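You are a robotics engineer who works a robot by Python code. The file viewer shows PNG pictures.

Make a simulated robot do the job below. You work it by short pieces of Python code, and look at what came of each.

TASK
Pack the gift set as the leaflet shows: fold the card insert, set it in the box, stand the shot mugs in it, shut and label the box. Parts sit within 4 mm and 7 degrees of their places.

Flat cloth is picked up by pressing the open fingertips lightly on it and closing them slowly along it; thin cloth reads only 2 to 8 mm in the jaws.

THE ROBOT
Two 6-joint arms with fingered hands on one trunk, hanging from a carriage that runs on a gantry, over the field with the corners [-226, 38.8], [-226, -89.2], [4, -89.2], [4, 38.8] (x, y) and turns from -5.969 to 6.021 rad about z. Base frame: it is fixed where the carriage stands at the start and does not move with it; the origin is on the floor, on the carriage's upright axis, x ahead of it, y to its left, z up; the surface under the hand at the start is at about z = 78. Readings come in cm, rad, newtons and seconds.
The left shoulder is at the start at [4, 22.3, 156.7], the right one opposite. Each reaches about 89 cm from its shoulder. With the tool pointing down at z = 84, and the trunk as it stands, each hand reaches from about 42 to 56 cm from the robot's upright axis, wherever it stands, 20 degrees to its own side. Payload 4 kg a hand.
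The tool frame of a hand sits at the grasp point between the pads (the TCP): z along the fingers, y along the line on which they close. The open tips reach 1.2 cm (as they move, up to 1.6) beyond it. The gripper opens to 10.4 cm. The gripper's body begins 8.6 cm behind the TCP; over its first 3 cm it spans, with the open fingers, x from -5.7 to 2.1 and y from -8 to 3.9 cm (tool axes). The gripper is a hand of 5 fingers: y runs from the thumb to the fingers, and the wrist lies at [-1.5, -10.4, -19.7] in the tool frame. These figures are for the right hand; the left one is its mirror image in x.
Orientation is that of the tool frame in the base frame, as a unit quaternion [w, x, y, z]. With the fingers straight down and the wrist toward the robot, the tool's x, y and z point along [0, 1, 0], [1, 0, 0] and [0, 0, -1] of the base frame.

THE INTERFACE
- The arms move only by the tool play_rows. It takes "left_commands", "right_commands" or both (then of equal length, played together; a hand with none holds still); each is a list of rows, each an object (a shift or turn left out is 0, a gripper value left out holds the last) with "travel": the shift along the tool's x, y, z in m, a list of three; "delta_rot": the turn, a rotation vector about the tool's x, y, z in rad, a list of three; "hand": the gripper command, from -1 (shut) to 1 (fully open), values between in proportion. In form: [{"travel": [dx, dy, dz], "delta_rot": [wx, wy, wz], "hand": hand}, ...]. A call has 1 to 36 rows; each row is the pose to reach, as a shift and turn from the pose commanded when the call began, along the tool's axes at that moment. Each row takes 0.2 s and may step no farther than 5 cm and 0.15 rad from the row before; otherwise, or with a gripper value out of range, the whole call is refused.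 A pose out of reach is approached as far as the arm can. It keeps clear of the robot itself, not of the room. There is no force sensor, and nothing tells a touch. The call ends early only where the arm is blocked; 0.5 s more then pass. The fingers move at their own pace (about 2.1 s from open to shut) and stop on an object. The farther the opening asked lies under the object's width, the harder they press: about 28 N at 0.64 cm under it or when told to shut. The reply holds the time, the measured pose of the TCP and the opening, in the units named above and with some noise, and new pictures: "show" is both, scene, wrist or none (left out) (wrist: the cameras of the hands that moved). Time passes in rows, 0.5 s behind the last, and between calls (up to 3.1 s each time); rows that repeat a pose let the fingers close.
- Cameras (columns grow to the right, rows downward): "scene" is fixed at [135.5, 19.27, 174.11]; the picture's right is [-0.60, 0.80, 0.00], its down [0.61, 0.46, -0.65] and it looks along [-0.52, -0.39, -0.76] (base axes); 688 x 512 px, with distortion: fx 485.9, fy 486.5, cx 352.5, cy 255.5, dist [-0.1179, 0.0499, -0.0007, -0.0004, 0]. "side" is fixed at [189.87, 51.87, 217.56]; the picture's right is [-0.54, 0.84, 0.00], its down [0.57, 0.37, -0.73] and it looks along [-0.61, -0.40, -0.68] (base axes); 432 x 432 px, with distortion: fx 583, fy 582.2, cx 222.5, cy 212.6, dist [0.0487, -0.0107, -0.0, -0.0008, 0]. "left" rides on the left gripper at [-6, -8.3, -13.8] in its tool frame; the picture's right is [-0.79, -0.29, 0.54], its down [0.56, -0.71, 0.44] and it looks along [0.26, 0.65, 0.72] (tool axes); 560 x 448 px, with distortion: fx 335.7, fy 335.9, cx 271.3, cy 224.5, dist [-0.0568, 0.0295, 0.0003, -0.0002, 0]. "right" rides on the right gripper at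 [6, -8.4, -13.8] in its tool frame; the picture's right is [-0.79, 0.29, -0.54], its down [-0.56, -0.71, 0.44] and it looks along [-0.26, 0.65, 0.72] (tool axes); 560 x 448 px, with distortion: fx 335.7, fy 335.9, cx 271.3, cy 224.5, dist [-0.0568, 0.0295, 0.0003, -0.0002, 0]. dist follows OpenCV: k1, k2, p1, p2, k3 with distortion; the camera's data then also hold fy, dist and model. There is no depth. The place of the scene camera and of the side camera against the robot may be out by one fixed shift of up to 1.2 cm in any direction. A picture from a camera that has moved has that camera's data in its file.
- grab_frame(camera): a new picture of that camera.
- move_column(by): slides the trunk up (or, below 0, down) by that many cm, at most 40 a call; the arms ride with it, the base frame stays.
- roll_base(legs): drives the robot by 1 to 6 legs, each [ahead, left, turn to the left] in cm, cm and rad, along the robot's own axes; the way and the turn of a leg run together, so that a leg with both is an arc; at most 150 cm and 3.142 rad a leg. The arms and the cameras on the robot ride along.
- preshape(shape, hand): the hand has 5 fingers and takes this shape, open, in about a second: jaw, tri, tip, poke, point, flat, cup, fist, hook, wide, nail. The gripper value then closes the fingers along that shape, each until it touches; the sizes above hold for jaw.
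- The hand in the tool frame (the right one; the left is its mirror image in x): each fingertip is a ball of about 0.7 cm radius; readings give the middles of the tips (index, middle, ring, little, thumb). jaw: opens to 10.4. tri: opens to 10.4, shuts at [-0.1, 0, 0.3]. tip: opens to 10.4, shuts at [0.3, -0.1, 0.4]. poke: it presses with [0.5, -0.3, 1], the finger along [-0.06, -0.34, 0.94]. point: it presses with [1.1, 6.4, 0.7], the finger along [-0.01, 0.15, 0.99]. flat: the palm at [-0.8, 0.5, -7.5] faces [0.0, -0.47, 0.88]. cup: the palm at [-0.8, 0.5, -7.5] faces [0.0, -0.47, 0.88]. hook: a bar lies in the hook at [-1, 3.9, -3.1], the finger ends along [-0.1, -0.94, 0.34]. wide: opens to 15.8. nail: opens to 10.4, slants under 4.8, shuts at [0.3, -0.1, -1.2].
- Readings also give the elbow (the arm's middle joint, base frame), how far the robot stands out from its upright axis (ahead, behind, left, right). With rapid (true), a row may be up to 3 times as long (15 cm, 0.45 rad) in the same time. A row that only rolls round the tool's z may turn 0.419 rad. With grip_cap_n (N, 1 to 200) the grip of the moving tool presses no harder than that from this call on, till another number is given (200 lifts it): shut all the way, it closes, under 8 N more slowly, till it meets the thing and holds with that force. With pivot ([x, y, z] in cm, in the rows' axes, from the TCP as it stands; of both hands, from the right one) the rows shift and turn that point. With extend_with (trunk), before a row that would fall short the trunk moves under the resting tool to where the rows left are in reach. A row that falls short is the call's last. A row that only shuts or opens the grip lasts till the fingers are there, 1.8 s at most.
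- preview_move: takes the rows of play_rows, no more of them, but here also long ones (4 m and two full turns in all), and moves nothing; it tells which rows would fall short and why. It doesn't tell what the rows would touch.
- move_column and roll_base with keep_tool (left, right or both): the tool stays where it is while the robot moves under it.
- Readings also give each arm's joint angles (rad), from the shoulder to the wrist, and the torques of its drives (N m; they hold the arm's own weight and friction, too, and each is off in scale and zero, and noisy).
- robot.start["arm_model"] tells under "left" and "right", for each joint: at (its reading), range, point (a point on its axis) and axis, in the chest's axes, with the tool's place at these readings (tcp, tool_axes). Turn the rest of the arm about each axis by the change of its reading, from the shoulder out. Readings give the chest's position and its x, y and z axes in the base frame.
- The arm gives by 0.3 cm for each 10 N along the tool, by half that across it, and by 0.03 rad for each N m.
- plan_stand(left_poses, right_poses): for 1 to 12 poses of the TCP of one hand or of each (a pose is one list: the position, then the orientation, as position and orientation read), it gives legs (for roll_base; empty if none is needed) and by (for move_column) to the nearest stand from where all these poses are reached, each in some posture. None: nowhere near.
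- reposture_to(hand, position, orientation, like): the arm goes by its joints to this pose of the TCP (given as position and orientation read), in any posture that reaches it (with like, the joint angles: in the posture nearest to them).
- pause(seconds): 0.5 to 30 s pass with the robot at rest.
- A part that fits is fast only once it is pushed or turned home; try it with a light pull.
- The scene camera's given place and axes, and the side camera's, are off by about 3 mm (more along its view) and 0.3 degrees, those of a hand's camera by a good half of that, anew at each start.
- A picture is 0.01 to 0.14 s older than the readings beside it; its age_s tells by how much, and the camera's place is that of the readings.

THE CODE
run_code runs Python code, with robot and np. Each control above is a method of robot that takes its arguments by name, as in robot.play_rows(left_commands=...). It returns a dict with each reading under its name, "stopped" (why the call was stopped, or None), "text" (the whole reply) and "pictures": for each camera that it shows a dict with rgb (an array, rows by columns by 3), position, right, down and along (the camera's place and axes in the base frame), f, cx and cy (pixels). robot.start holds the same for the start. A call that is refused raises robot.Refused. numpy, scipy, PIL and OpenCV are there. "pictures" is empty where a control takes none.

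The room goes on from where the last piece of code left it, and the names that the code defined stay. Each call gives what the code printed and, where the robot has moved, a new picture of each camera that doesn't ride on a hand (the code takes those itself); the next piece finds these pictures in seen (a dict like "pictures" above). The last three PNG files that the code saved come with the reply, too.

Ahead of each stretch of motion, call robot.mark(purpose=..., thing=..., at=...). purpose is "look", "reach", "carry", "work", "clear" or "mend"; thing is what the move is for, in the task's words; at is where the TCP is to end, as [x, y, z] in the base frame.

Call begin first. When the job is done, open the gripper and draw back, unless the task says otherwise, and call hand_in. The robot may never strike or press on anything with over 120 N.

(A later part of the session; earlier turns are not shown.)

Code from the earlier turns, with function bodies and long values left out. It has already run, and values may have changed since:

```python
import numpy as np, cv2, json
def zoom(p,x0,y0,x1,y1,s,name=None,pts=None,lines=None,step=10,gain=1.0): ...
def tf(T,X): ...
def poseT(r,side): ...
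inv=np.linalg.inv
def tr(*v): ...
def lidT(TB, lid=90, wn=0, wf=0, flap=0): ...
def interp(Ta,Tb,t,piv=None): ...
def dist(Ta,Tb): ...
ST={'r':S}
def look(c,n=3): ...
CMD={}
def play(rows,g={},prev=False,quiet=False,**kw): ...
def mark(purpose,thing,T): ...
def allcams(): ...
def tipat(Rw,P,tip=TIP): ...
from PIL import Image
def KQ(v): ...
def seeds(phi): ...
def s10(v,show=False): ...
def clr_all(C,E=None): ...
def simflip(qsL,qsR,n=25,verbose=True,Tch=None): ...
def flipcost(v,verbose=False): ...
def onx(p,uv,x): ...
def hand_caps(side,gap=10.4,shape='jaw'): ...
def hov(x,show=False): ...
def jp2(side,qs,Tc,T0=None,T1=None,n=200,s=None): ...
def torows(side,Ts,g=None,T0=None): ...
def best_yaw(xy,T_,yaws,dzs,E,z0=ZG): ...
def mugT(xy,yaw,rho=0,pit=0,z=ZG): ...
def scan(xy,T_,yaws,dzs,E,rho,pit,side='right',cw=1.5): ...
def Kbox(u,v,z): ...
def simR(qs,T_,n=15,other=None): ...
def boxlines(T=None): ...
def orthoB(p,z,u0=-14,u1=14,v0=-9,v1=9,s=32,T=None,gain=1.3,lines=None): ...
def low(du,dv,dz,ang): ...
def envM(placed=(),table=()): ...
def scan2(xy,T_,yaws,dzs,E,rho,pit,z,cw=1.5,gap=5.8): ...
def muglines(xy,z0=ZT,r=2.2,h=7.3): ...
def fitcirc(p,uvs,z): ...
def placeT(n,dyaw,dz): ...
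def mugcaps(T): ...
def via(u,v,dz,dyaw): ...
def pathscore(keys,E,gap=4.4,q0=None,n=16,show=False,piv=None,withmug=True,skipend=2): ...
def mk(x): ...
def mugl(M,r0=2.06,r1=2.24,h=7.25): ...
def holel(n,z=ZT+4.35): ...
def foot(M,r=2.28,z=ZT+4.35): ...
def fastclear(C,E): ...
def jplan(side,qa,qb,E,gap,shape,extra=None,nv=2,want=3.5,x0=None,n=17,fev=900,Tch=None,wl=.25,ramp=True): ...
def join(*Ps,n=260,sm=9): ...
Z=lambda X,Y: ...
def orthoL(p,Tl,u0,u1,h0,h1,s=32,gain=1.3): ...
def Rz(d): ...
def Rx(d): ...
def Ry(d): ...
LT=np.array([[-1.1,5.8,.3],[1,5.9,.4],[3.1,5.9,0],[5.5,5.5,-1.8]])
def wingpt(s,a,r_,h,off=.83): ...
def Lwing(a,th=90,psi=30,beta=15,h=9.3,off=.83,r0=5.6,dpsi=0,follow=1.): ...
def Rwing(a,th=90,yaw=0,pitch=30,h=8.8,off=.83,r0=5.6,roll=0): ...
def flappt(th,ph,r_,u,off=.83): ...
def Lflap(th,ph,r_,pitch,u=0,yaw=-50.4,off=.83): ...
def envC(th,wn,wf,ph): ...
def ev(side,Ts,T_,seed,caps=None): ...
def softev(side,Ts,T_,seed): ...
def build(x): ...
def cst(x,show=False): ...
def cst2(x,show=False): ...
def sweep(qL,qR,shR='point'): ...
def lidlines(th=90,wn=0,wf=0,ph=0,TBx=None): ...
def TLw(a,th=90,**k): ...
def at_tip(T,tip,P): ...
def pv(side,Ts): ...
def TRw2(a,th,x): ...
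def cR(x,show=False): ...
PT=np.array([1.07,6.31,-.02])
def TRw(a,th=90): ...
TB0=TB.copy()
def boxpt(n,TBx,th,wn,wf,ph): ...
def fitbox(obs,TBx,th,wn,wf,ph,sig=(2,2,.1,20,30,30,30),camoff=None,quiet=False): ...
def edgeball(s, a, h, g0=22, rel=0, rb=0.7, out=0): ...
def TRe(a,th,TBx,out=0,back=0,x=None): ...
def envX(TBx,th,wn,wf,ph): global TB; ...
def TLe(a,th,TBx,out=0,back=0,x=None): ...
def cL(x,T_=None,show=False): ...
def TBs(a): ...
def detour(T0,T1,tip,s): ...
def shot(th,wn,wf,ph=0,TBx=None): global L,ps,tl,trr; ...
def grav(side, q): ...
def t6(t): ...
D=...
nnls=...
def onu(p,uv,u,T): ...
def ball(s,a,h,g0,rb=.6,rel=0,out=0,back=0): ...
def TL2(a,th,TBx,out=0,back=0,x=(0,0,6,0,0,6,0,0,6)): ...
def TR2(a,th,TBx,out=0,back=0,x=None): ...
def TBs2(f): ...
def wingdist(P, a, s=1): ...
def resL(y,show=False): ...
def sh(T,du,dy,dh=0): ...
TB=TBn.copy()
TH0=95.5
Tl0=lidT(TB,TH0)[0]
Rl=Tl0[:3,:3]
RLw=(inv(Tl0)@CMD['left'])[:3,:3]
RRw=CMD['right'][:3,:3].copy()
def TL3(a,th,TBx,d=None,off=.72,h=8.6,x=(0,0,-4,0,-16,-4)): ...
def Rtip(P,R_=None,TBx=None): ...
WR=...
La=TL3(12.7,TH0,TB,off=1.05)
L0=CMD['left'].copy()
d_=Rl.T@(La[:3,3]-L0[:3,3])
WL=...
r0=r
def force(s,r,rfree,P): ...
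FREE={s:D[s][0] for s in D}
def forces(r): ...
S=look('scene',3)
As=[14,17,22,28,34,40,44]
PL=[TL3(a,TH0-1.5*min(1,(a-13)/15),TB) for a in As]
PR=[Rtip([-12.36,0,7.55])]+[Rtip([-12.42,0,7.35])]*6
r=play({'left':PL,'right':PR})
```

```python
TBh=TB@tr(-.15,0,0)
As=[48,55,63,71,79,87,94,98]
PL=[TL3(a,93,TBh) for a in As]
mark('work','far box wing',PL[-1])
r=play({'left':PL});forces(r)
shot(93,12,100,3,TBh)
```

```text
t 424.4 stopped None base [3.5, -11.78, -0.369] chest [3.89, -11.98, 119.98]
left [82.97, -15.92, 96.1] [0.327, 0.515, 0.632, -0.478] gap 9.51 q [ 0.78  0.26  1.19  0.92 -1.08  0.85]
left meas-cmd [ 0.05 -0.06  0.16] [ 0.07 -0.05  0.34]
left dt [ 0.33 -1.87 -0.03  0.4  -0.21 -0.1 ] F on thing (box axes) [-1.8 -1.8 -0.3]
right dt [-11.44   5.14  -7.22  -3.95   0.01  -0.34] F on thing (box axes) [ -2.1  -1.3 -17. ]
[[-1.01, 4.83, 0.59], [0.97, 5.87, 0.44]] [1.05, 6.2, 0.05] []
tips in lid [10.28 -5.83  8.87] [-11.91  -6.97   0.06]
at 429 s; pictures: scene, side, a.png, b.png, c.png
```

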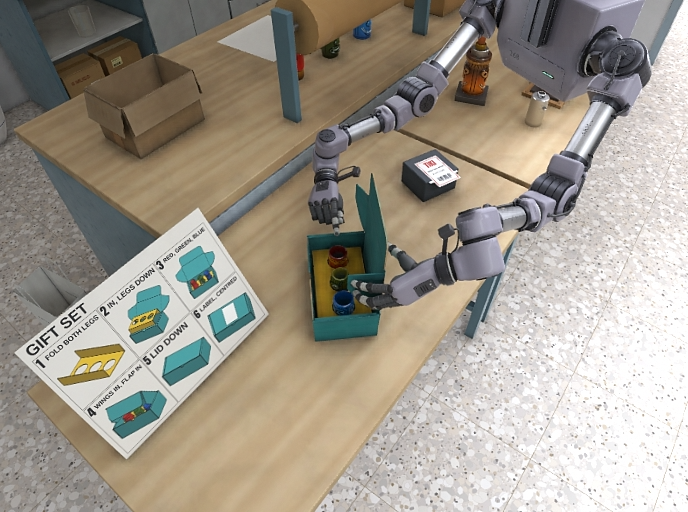

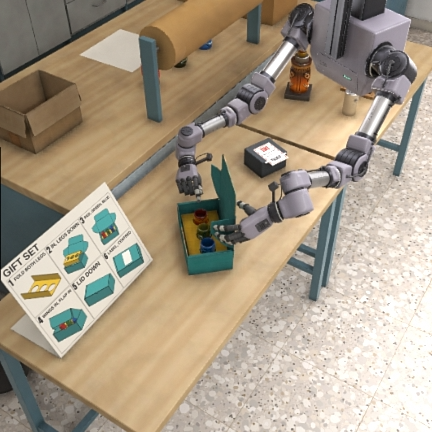

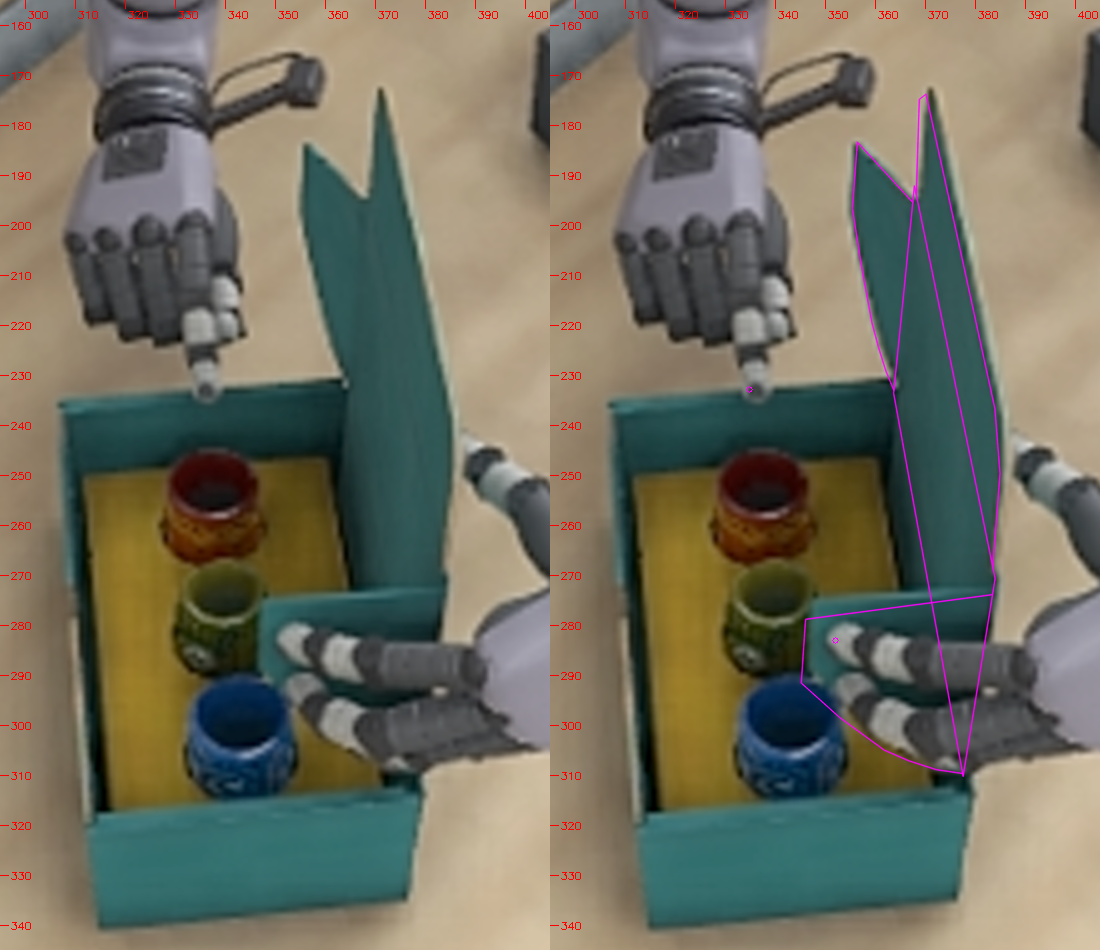

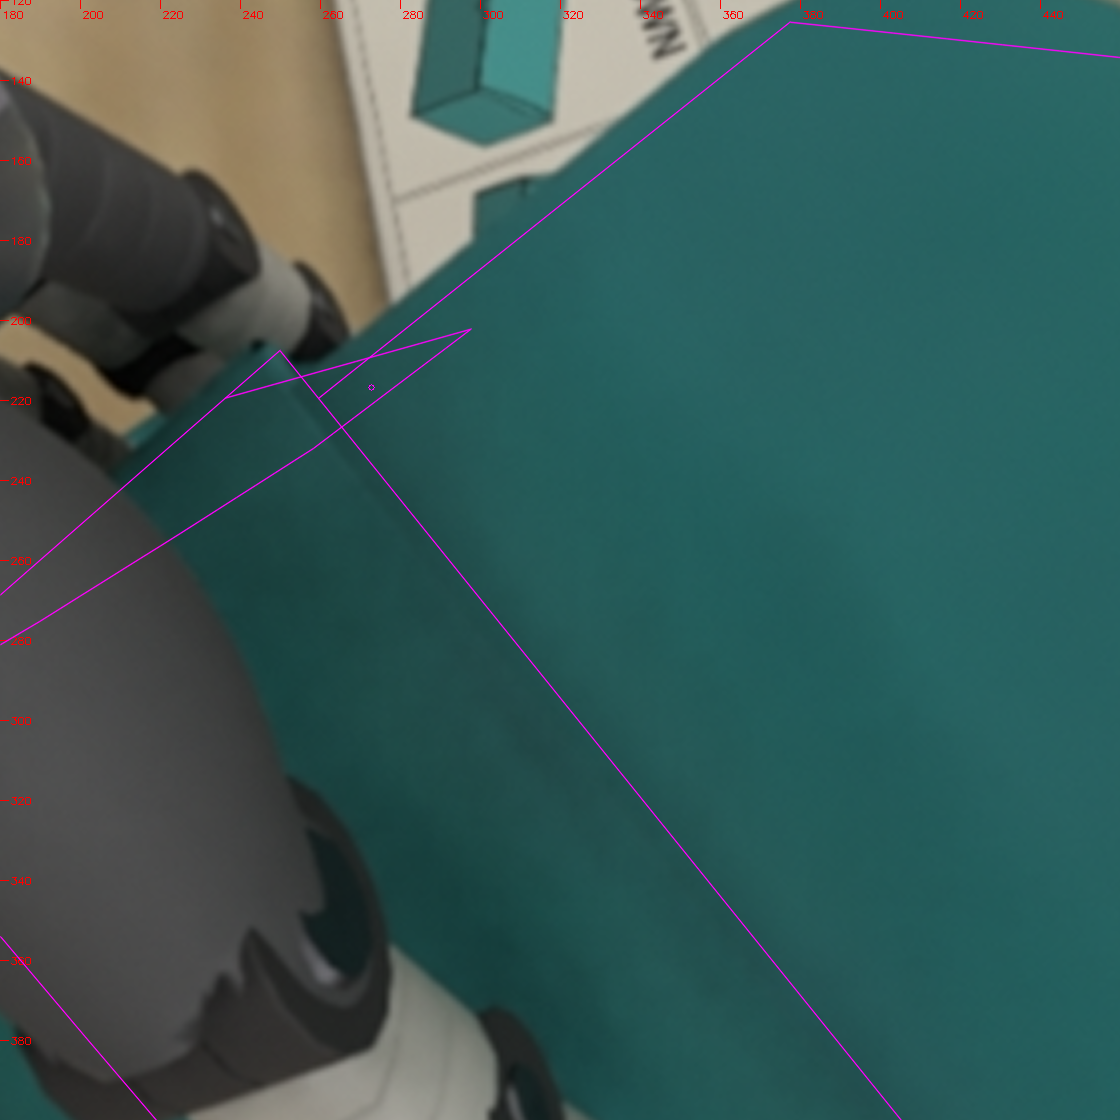

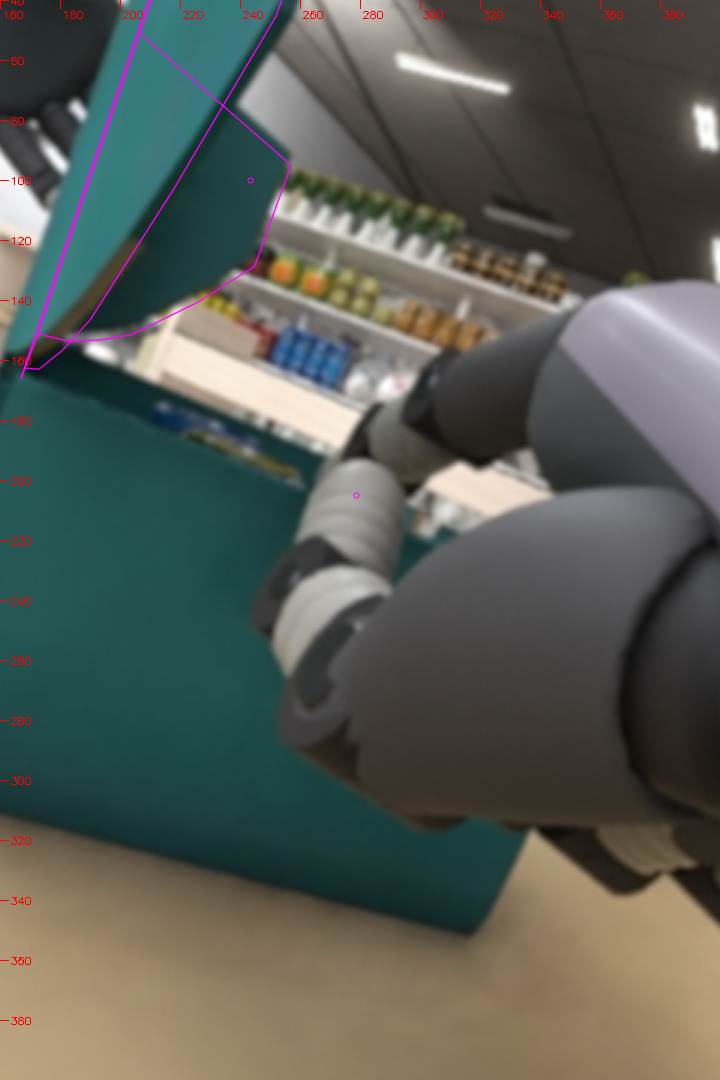

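```python
As=[93,85,77,70,66]
PL=[TL3(a,93.5,TBh) for a in As]
r=play({'left':PL});forces(r)
shot(93.5,12,70,3,TBh)
```

```text
t 433.5 stopped None base [3.5, -11.78, -0.369] chest [3.86, -12.01, 119.98]
left [84.71, -12.86, 95.9] [0.331, 0.512, 0.627, -0.485] gap 9.54 q [ 0.83  0.32  1.06  1.03 -1.07  0.76]
left meas-cmd [-0.13  0.08 -0.08] [-0.03 -0.3   0.28]
left dt [ 0.29  0.27 -0.14  0.15 -0.02 -0.1 ] F on thing (box axes) [-0.5  0.6  0.5]
right dt [-10.78   4.71  -7.28  -4.12   0.04  -0.34] F on thing (box axes) [ -1.3  -1.6 -17.7]
[[-1.1, 5.85, 0.3], [0.97, 5.87, 0.44]] [1.05, 6.2, 0.05] []
tips in lid [14.55 -5.42  8.55] [-11.95  -6.97  -0.01]
at 439 s; pictures: scene, side, a.png, b.png, c.png
```

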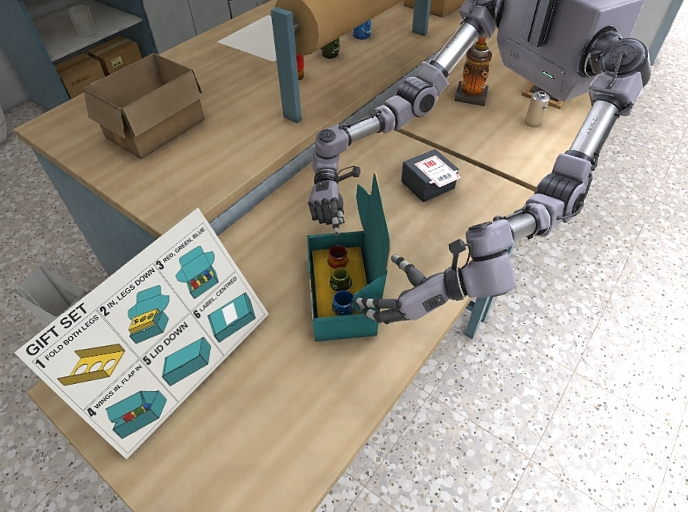

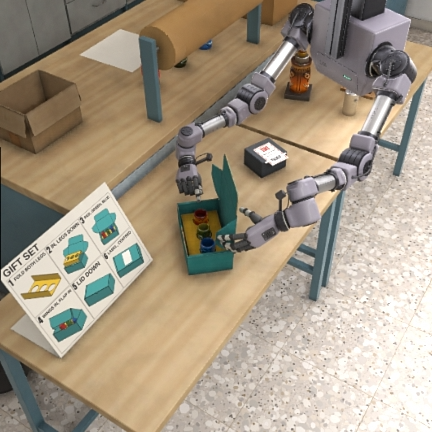

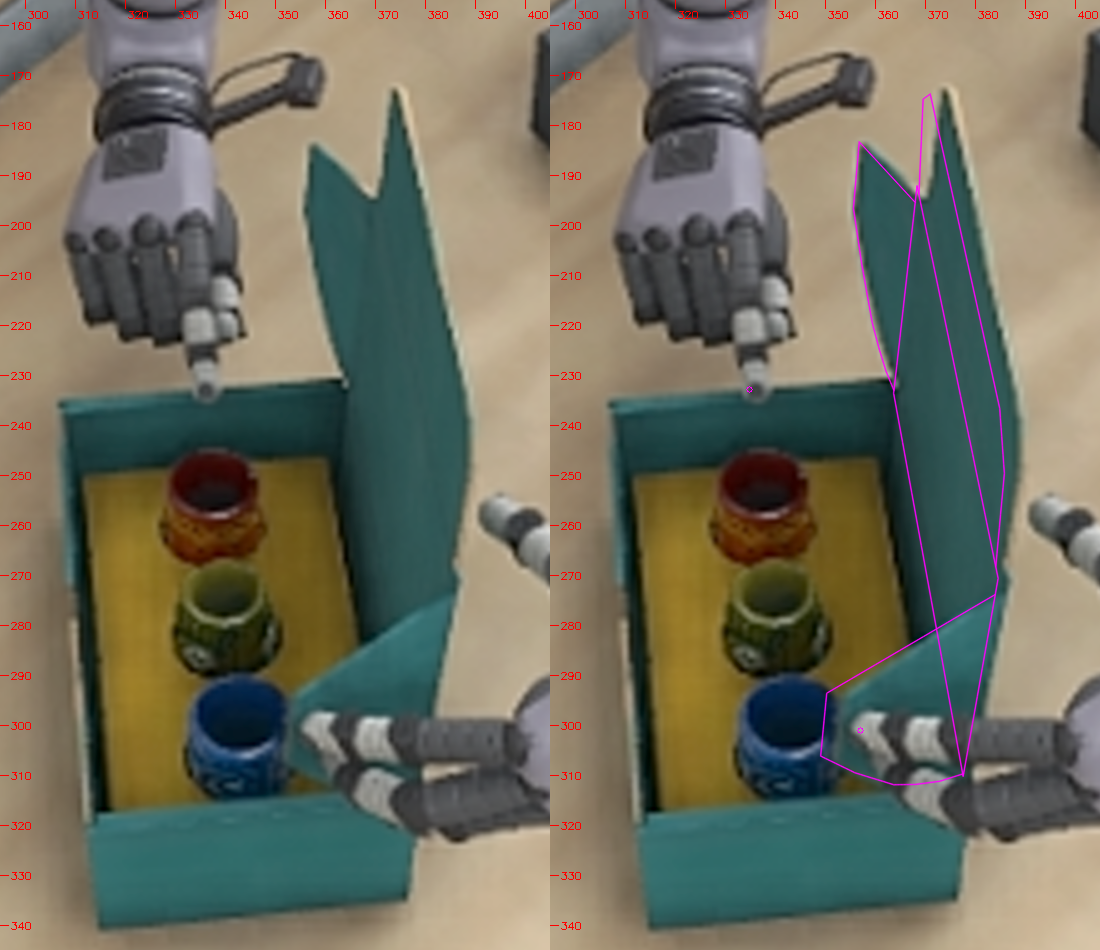

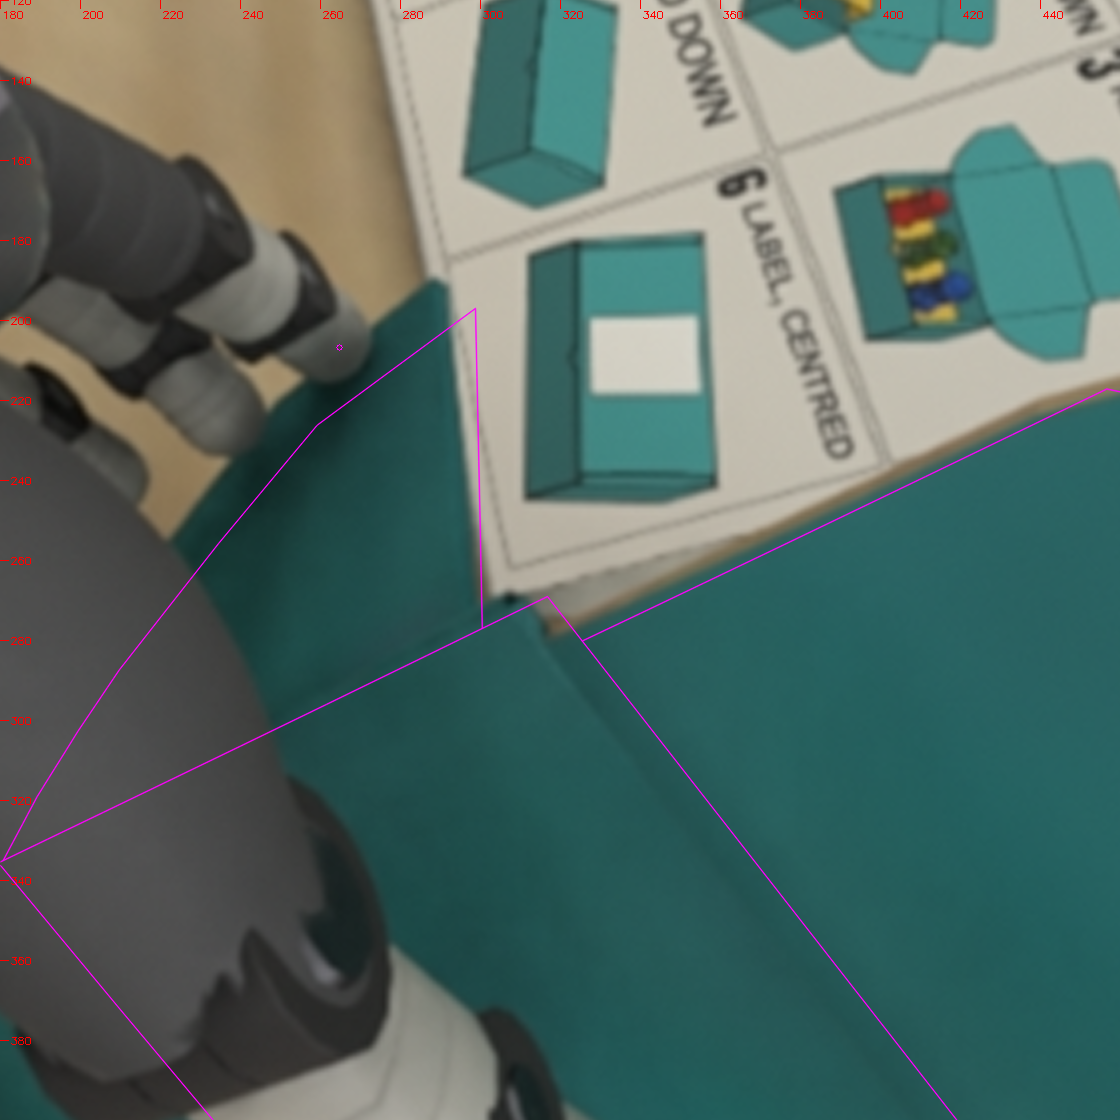

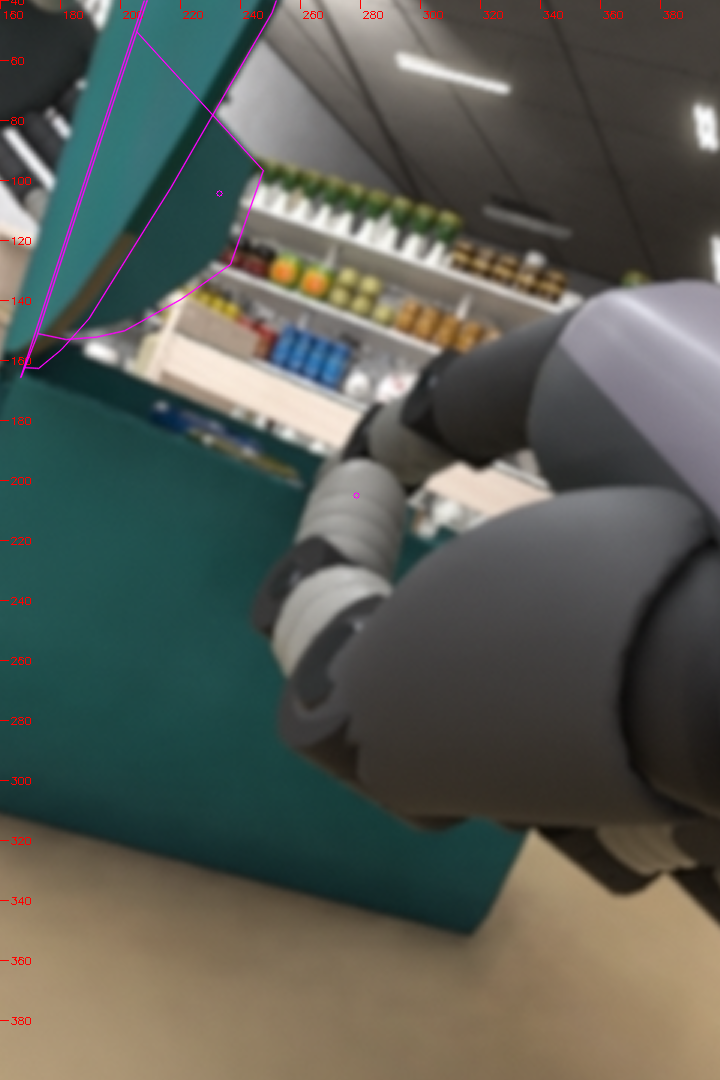

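```python
TB=TBh.copy();TH0=95.5;Tl0=lidT(TB,TH0)[0];Rl=Tl0[:3,:3]
def TR3(a,th,TBx,out=0,back=0,g0=8,h=8.1,R_=None):
    return tipat(RRw if R_ is None else R_,tf(lidT(TBx,th)[0],ball(-1,a,h,g0,out=out,back=back-.22)),PT)
Rs=TR3(12.5,TH0,TB,out=.45);pS=tf(inv(TB)@Rs,PT);print(pS)
WR=[[-12.2,0,8.2],[-12.3,0,9.3],[-13.8,.4,11.2],[-16.5,1.8,13.6],[-18.9,3.7,15.5],pS+[-.3,-.7,-.1],pS]
PR=[Rtip(p) for p in WR]
mark('reach','near box wing',PR[-1])
r=play({'right':PR});forces(r)
FREE['right']=(np.array(r['right_joint angles'])[[0,1,3,4,5,6]],r['right_joint torques'])
ps=allcams();ps[0]=look('scene',8);S,SI,RC,LC=ps
L=lidlines(TH0,12.5,64,3);trr=tf(poseT(r,'right'),PT)
a=zoom(S,345,170,385,210,17,None,step=5,gain=1.2);b=zoom(S,345,170,385,210,17,None,step=5,gain=1.2,pts=[trr],lines=L);Image.fromarray(np.hstack([a,b])).save('a.png')
zoom(S,295,215,400,350,8,'b.png',step=5,gain=1.2,lines=L+boxlines())
zoom(RC,130,0,400,448,2.6,'c.png',step=20,gain=1.2,lines=L,pts=[trr])
```

```text
[-19.38   6.09  16.49]
t 440.7 stopped None base [3.5, -11.78, -0.369] chest [3.62, -12.1, 119.89]
right [59.34, -36.83, 90.36] [0.064, 0.448, 0.812, 0.368] gap 0.0 q [ 0.44 -0.07  1.64  1.08 -1.24 -0.72]
right meas-cmd [-0.24  0.04  0.13] [ 0.27 -0.27 -0.08]
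left dt [ 0.04 -0.58  0.03  0.04 -0.01 -0.04] F on thing (box axes) [-0.2 -0.7 -0.2]
right dt [ 0.3  -0.2   0.02  0.22 -0.03 -0.03] F on thing (box axes) [0.5 0.5 0.4]
[[-1.1, 5.85, 0.3], [0.97, 5.87, 0.44]] [1.05, 6.2, 0.05] []
at 446 s; pictures: scene, side, a.png, b.png, c.png
```

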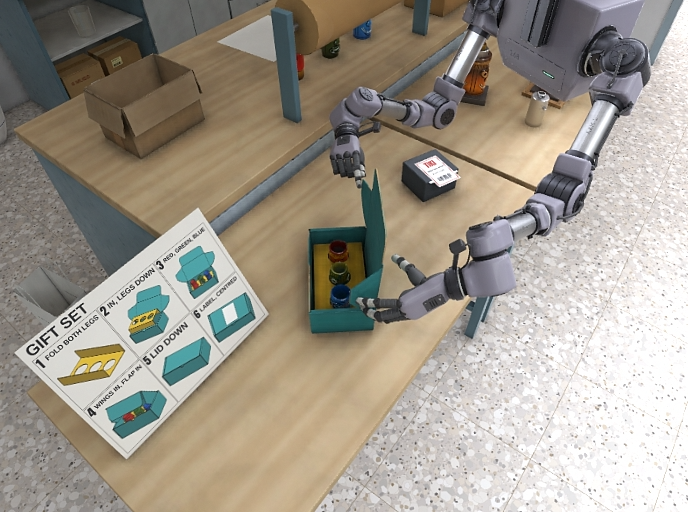

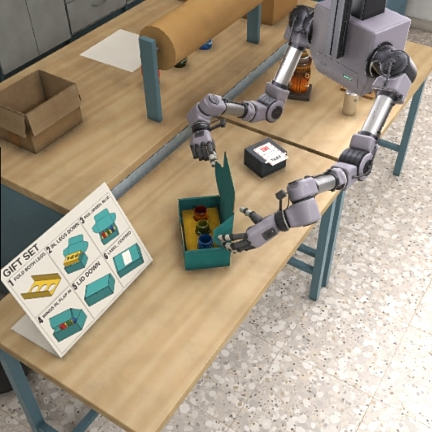

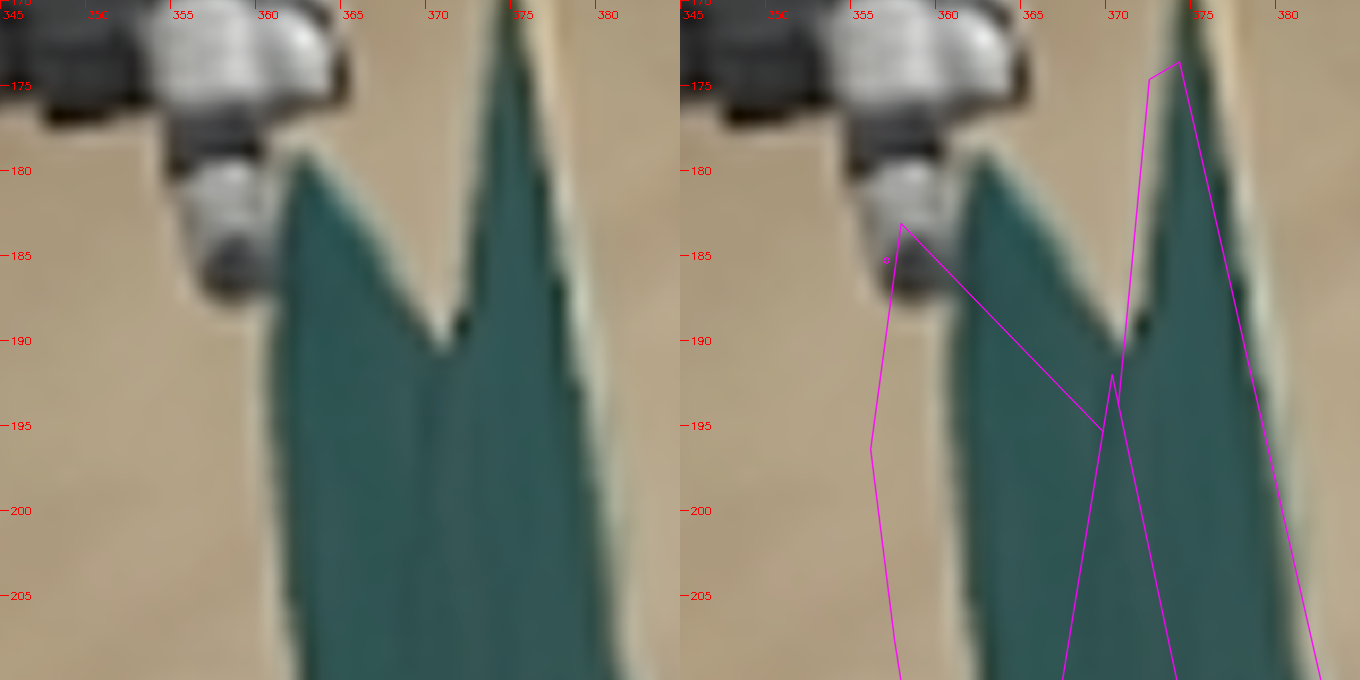

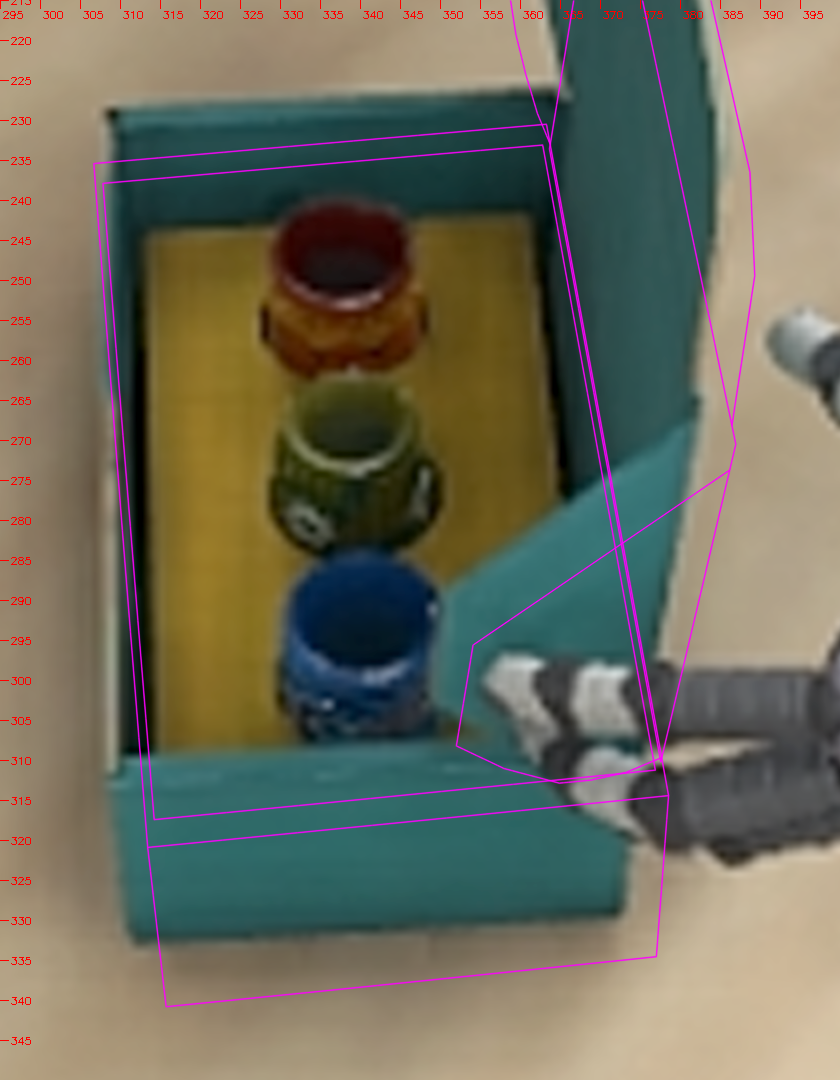

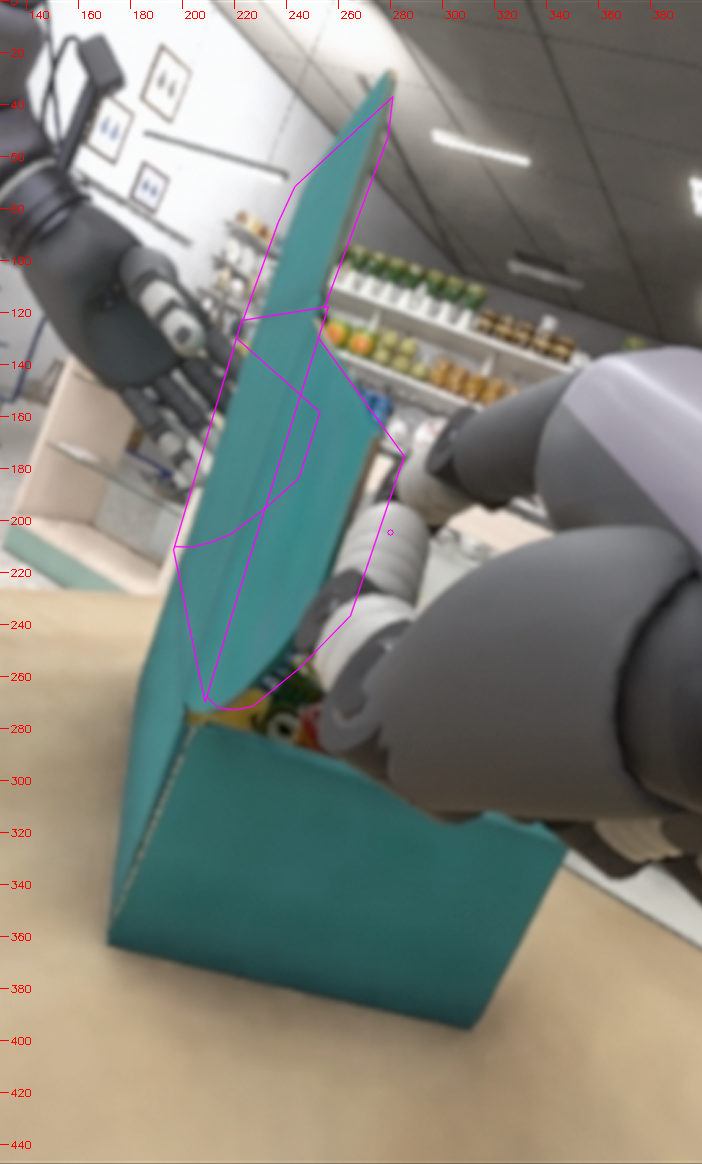

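```python
zoom(LC,140,150,420,400,4,'b.png',step=10,gain=1.3)
zoom(RC,220,110,320,270,6,'c.png',step=5)
zoom(S,340,255,400,335,12,'a.png',step=5,gain=1.3)
```

```text
at 446 s; pictures: b.png, c.png, a.png
```

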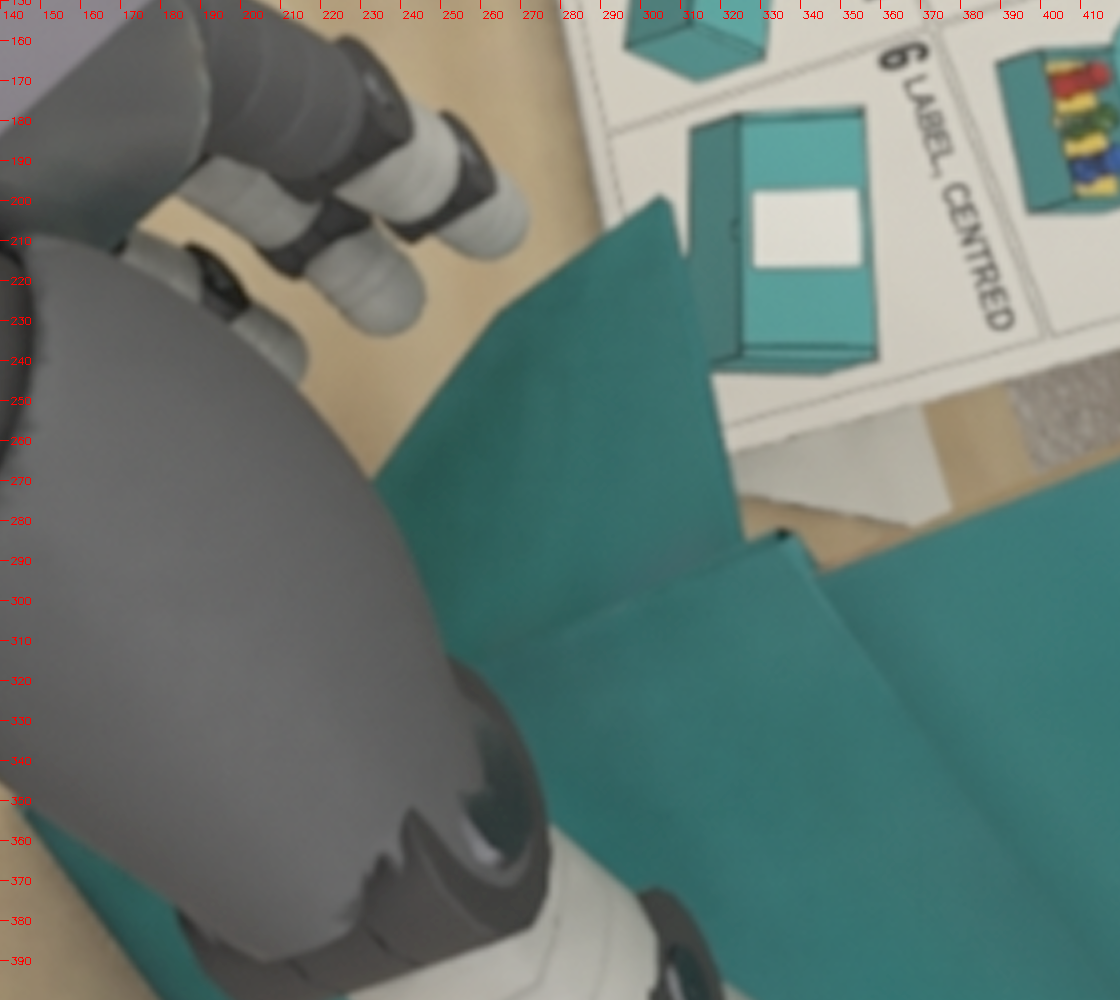

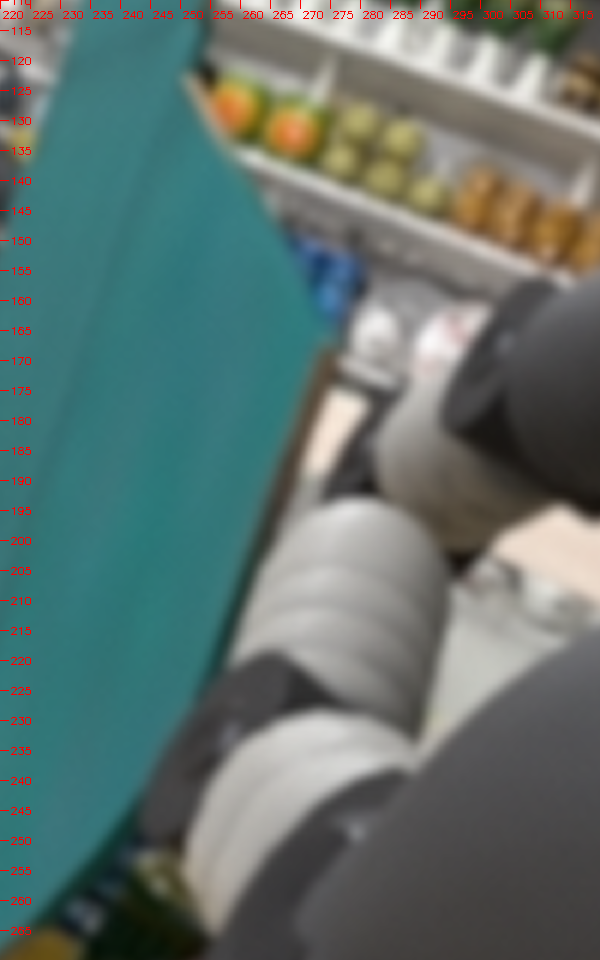

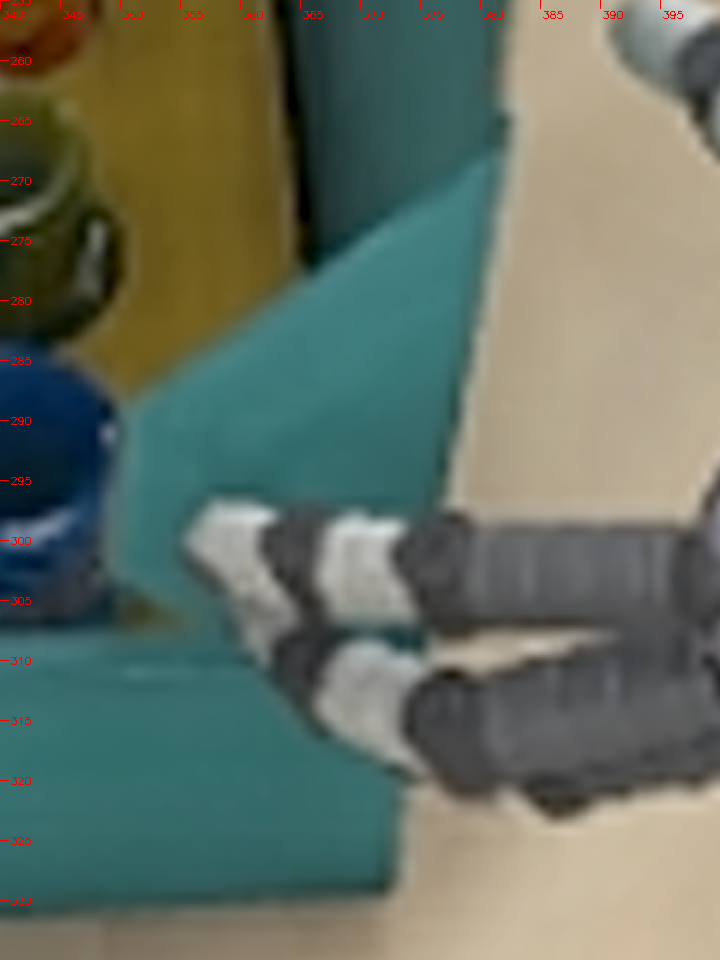

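```python
obs=[(S,('B',[-12.35,-6.95,8.23]),(308.2,228.4)),(S,('B',[12.35,-6.95,0]),(311.2,333)),(S,('B',[12.35,6.95,0]),(372.8,329.5)),(S,('B',[12.35,-6.95,8.23]),(308.8,312.7)),
(S,('N',[-18.48,0,10.05]),(362.7,178.7)),(S,('N',[-18.48,0,5.8]),(361.2,191.5)),(S,('L',[-11.28,0,12.5]),(371.3,190.6)),(S,('L',[11.28,0,13.5]),(382.3,264.5)),(S,('F',[18.48,0,10.05]),(350,289.3)),(S,('F',[18.48,0,5.8]),(349,302.7)),
(RC,('B',[-12.35,6.95,0]),(171.5,363)),(RC,('B',[-12.35,-6.95,0]),(311,395.5)),(RC,('L',[-11.28,0,12.5]),(251.5,122.5)),(RC,('N',[-18.48,0,10.05]),(274.7,167.7)),
(LC,('F',[18.48,0,10.05]),(305.8,199)),(LC,('F',[18.48,0,5.8]),(264,228.5)),(LC,('L',[11.28,0,13.5]),(336.3,282.5)),(LC,('L',[11.28,0,12.5]),(325.5,285))]
TBn,ang=fitbox(obs,TB,95,12,60,3)
print(inv(TB0)@TBn)
Tl,Tn,Tf,_=lidT(TBn,*ang);r=ST['r']
tL=tf(inv(Tl),tf(poseT(r,'left'),LT));tR=tf(inv(Tl),tf(poseT(r,'right'),PT))
print('L tips',tL.round(2),'R',tR.round(2),wingdist(tL,ang[2]))
eF=tf(inv(Tl)@Tf,[18.48,0,8]);eN=tf(inv(Tl)@Tn,[-18.48,0,8]);print('edges',eF,eN)
for n,uv,u in(('near top',(362.7,178.7),eN[0]),('near low',(361.3,191.5),eN[0]),('R',(358.7,185.5),tR[0])):
    print(n,onu(S,uv,u,Tl).round(2))
```

```text
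res [ 0.   0.5  1.1 -0.6 -0.1 -0.6  0.9 -0.4  0.2 -0.6 -0.7  0.2 -0.4  0.4  0.3  0.9 -0.   1.5 -2.1 -0.1 -1.  -0.2  0.1  0.2  0.5  2.2 -0.1 -0.5  0.2
 -1.2  2.5 -2.4  0.3  0.7 -2.9  3. ] 
d [-1.74 -0.14 -0.05] angles [95.7  8.2 60.5  3. ] cam offs (box axes) [[-0.04, 0.02, 0.11], [0.01, -0.03, 0.23], [0.02, 0.01, -0.11]]
[[ 1.   -0.02  0.   -1.54]
 [ 0.02  1.    0.   -2.66]
 [ 0.    0.    1.    0.  ]
 [ 0.    0.    0.    1.  ]]
L tips [[16.07 -4.42  8.39]
 [16.11 -3.5   6.5 ]
 [16.41 -2.2   4.82]
 [17.38  0.37  3.55]] R [-18.12  -2.21   8.2 ] (array([1.99, 2.48, 3.38, 5.49]), array([6.21, 5.42, 4.44, 2.68]))
edges [14.82 -6.27  8.  ] [-18.41  -1.03   8.  ]
near top [-18.41  -1.04  10.09]
near low [-18.41  -0.91   5.98]
R [-18.12  -1.82   8.16]
at 446 s; pictures: none, as the robot has not moved
```

```python
TB=TBn.copy();TH0=95.7;Tl0=lidT(TB,TH0)[0];Rl=Tl0[:3,:3]
RRw=CMD['right'][:3,:3].copy();RLw_old=RLw.copy()
def TR3(a,th,TBx,out=0,back=0,g0=8,h=8.1,R_=None):
    return tipat(RRw if R_ is None else R_,tf(lidT(TBx,th)[0],ball(-1,a,h,g0,out=out,back=back-.3)),PT)
Rs=TR3(9.5,TH0,TB,out=.45);pS=tf(inv(Tl0)@Rs,PT);p0=tf(inv(Tl0)@CMD['right'],PT);print(p0,pS)
PR=[sh(CMD['right'],*(np.array(p)-p0)) for p in([p0[0]-.5,p0[1]-.05,p0[2]],[pS[0]-.05,p0[1]+.15,8.1],[pS[0]-.1,pS[1]-.3,8.1],pS)]
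Ls=TL3(60.5,TH0,TB,d=5.6,off=1.05);print(tf(inv(Tl0)@Ls,LT).round(2),dist(Ls,CMD['left']))
PL=[interp(CMD['left'],Ls,t) for t in(.2,.55,.85,1)]
mark('reach','box wings',PR[-1])
r=play({'left':PL,'right':PR});forces(r)
ps=allcams();ps[0]=look('scene',8);S,SI,RC,LC=ps
L=lidlines(TH0,9.5,60.5,3);trr=tf(poseT(r,'right'),PT)
a=zoom(S,345,165,385,205,17,None,step=5,gain=1.2);b=zoom(S,345,165,385,205,17,None,step=5,gain=1.2,pts=[trr],lines=L);Image.fromarray(np.hstack([a,b])).save('a.png')
zoom(S,295,215,400,350,6,'b.png',step=5,gain=1.2,lines=L+boxlines())
zoom(RC,220,110,320,270,6,'c.png',step=5,lines=L,pts=[trr])
```

```text
[-17.93  -2.38   8.02] [-19.44  -1.31   8.1 ]
[[14.95 -4.36  8.6 ]
 [15.01 -3.5   6.68]
 [15.36 -2.28  4.96]
 [16.45  0.19  3.59]] (np.float64(1.2595490507294624), 0.0640320623668521)
t 448.4 stopped None base [3.5, -11.78, -0.369] chest [3.61, -12.1, 119.89]
left [83.57, -12.92, 95.89] [0.333, 0.53, 0.601, -0.497] gap 9.53 q [ 0.82  0.34  1.07  1.13 -1.08  0.69]
right [57.68, -36.96, 90.27] [0.065, 0.448, 0.813, 0.368] gap 0.0 q [ 0.39 -0.05  1.71  1.09 -1.25 -0.7 ]
left meas-cmd [-0.02  0.06 -0.  ] [ 0.05 -0.48  0.05]
right meas-cmd [-0.06  0.09  0.07] [ 0.18 -0.35 -0.07]
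left dt [ 0.66  0.02 -0.27 -0.04 -0.1  -0.03] F on thing (box axes) [-0.2  0.6  0. ]
right dt [-0.13  0.15  0.02 -0.11  0.06  0.01] F on thing (box axes) [-0.3 -0.4 -0.1]
[[-1.1, 5.85, 0.3], [0.97, 5.87, 0.44]] [1.06, 6.36, -0.01] []
at 454 s; pictures: scene, side, a.png, b.png, c.png
```

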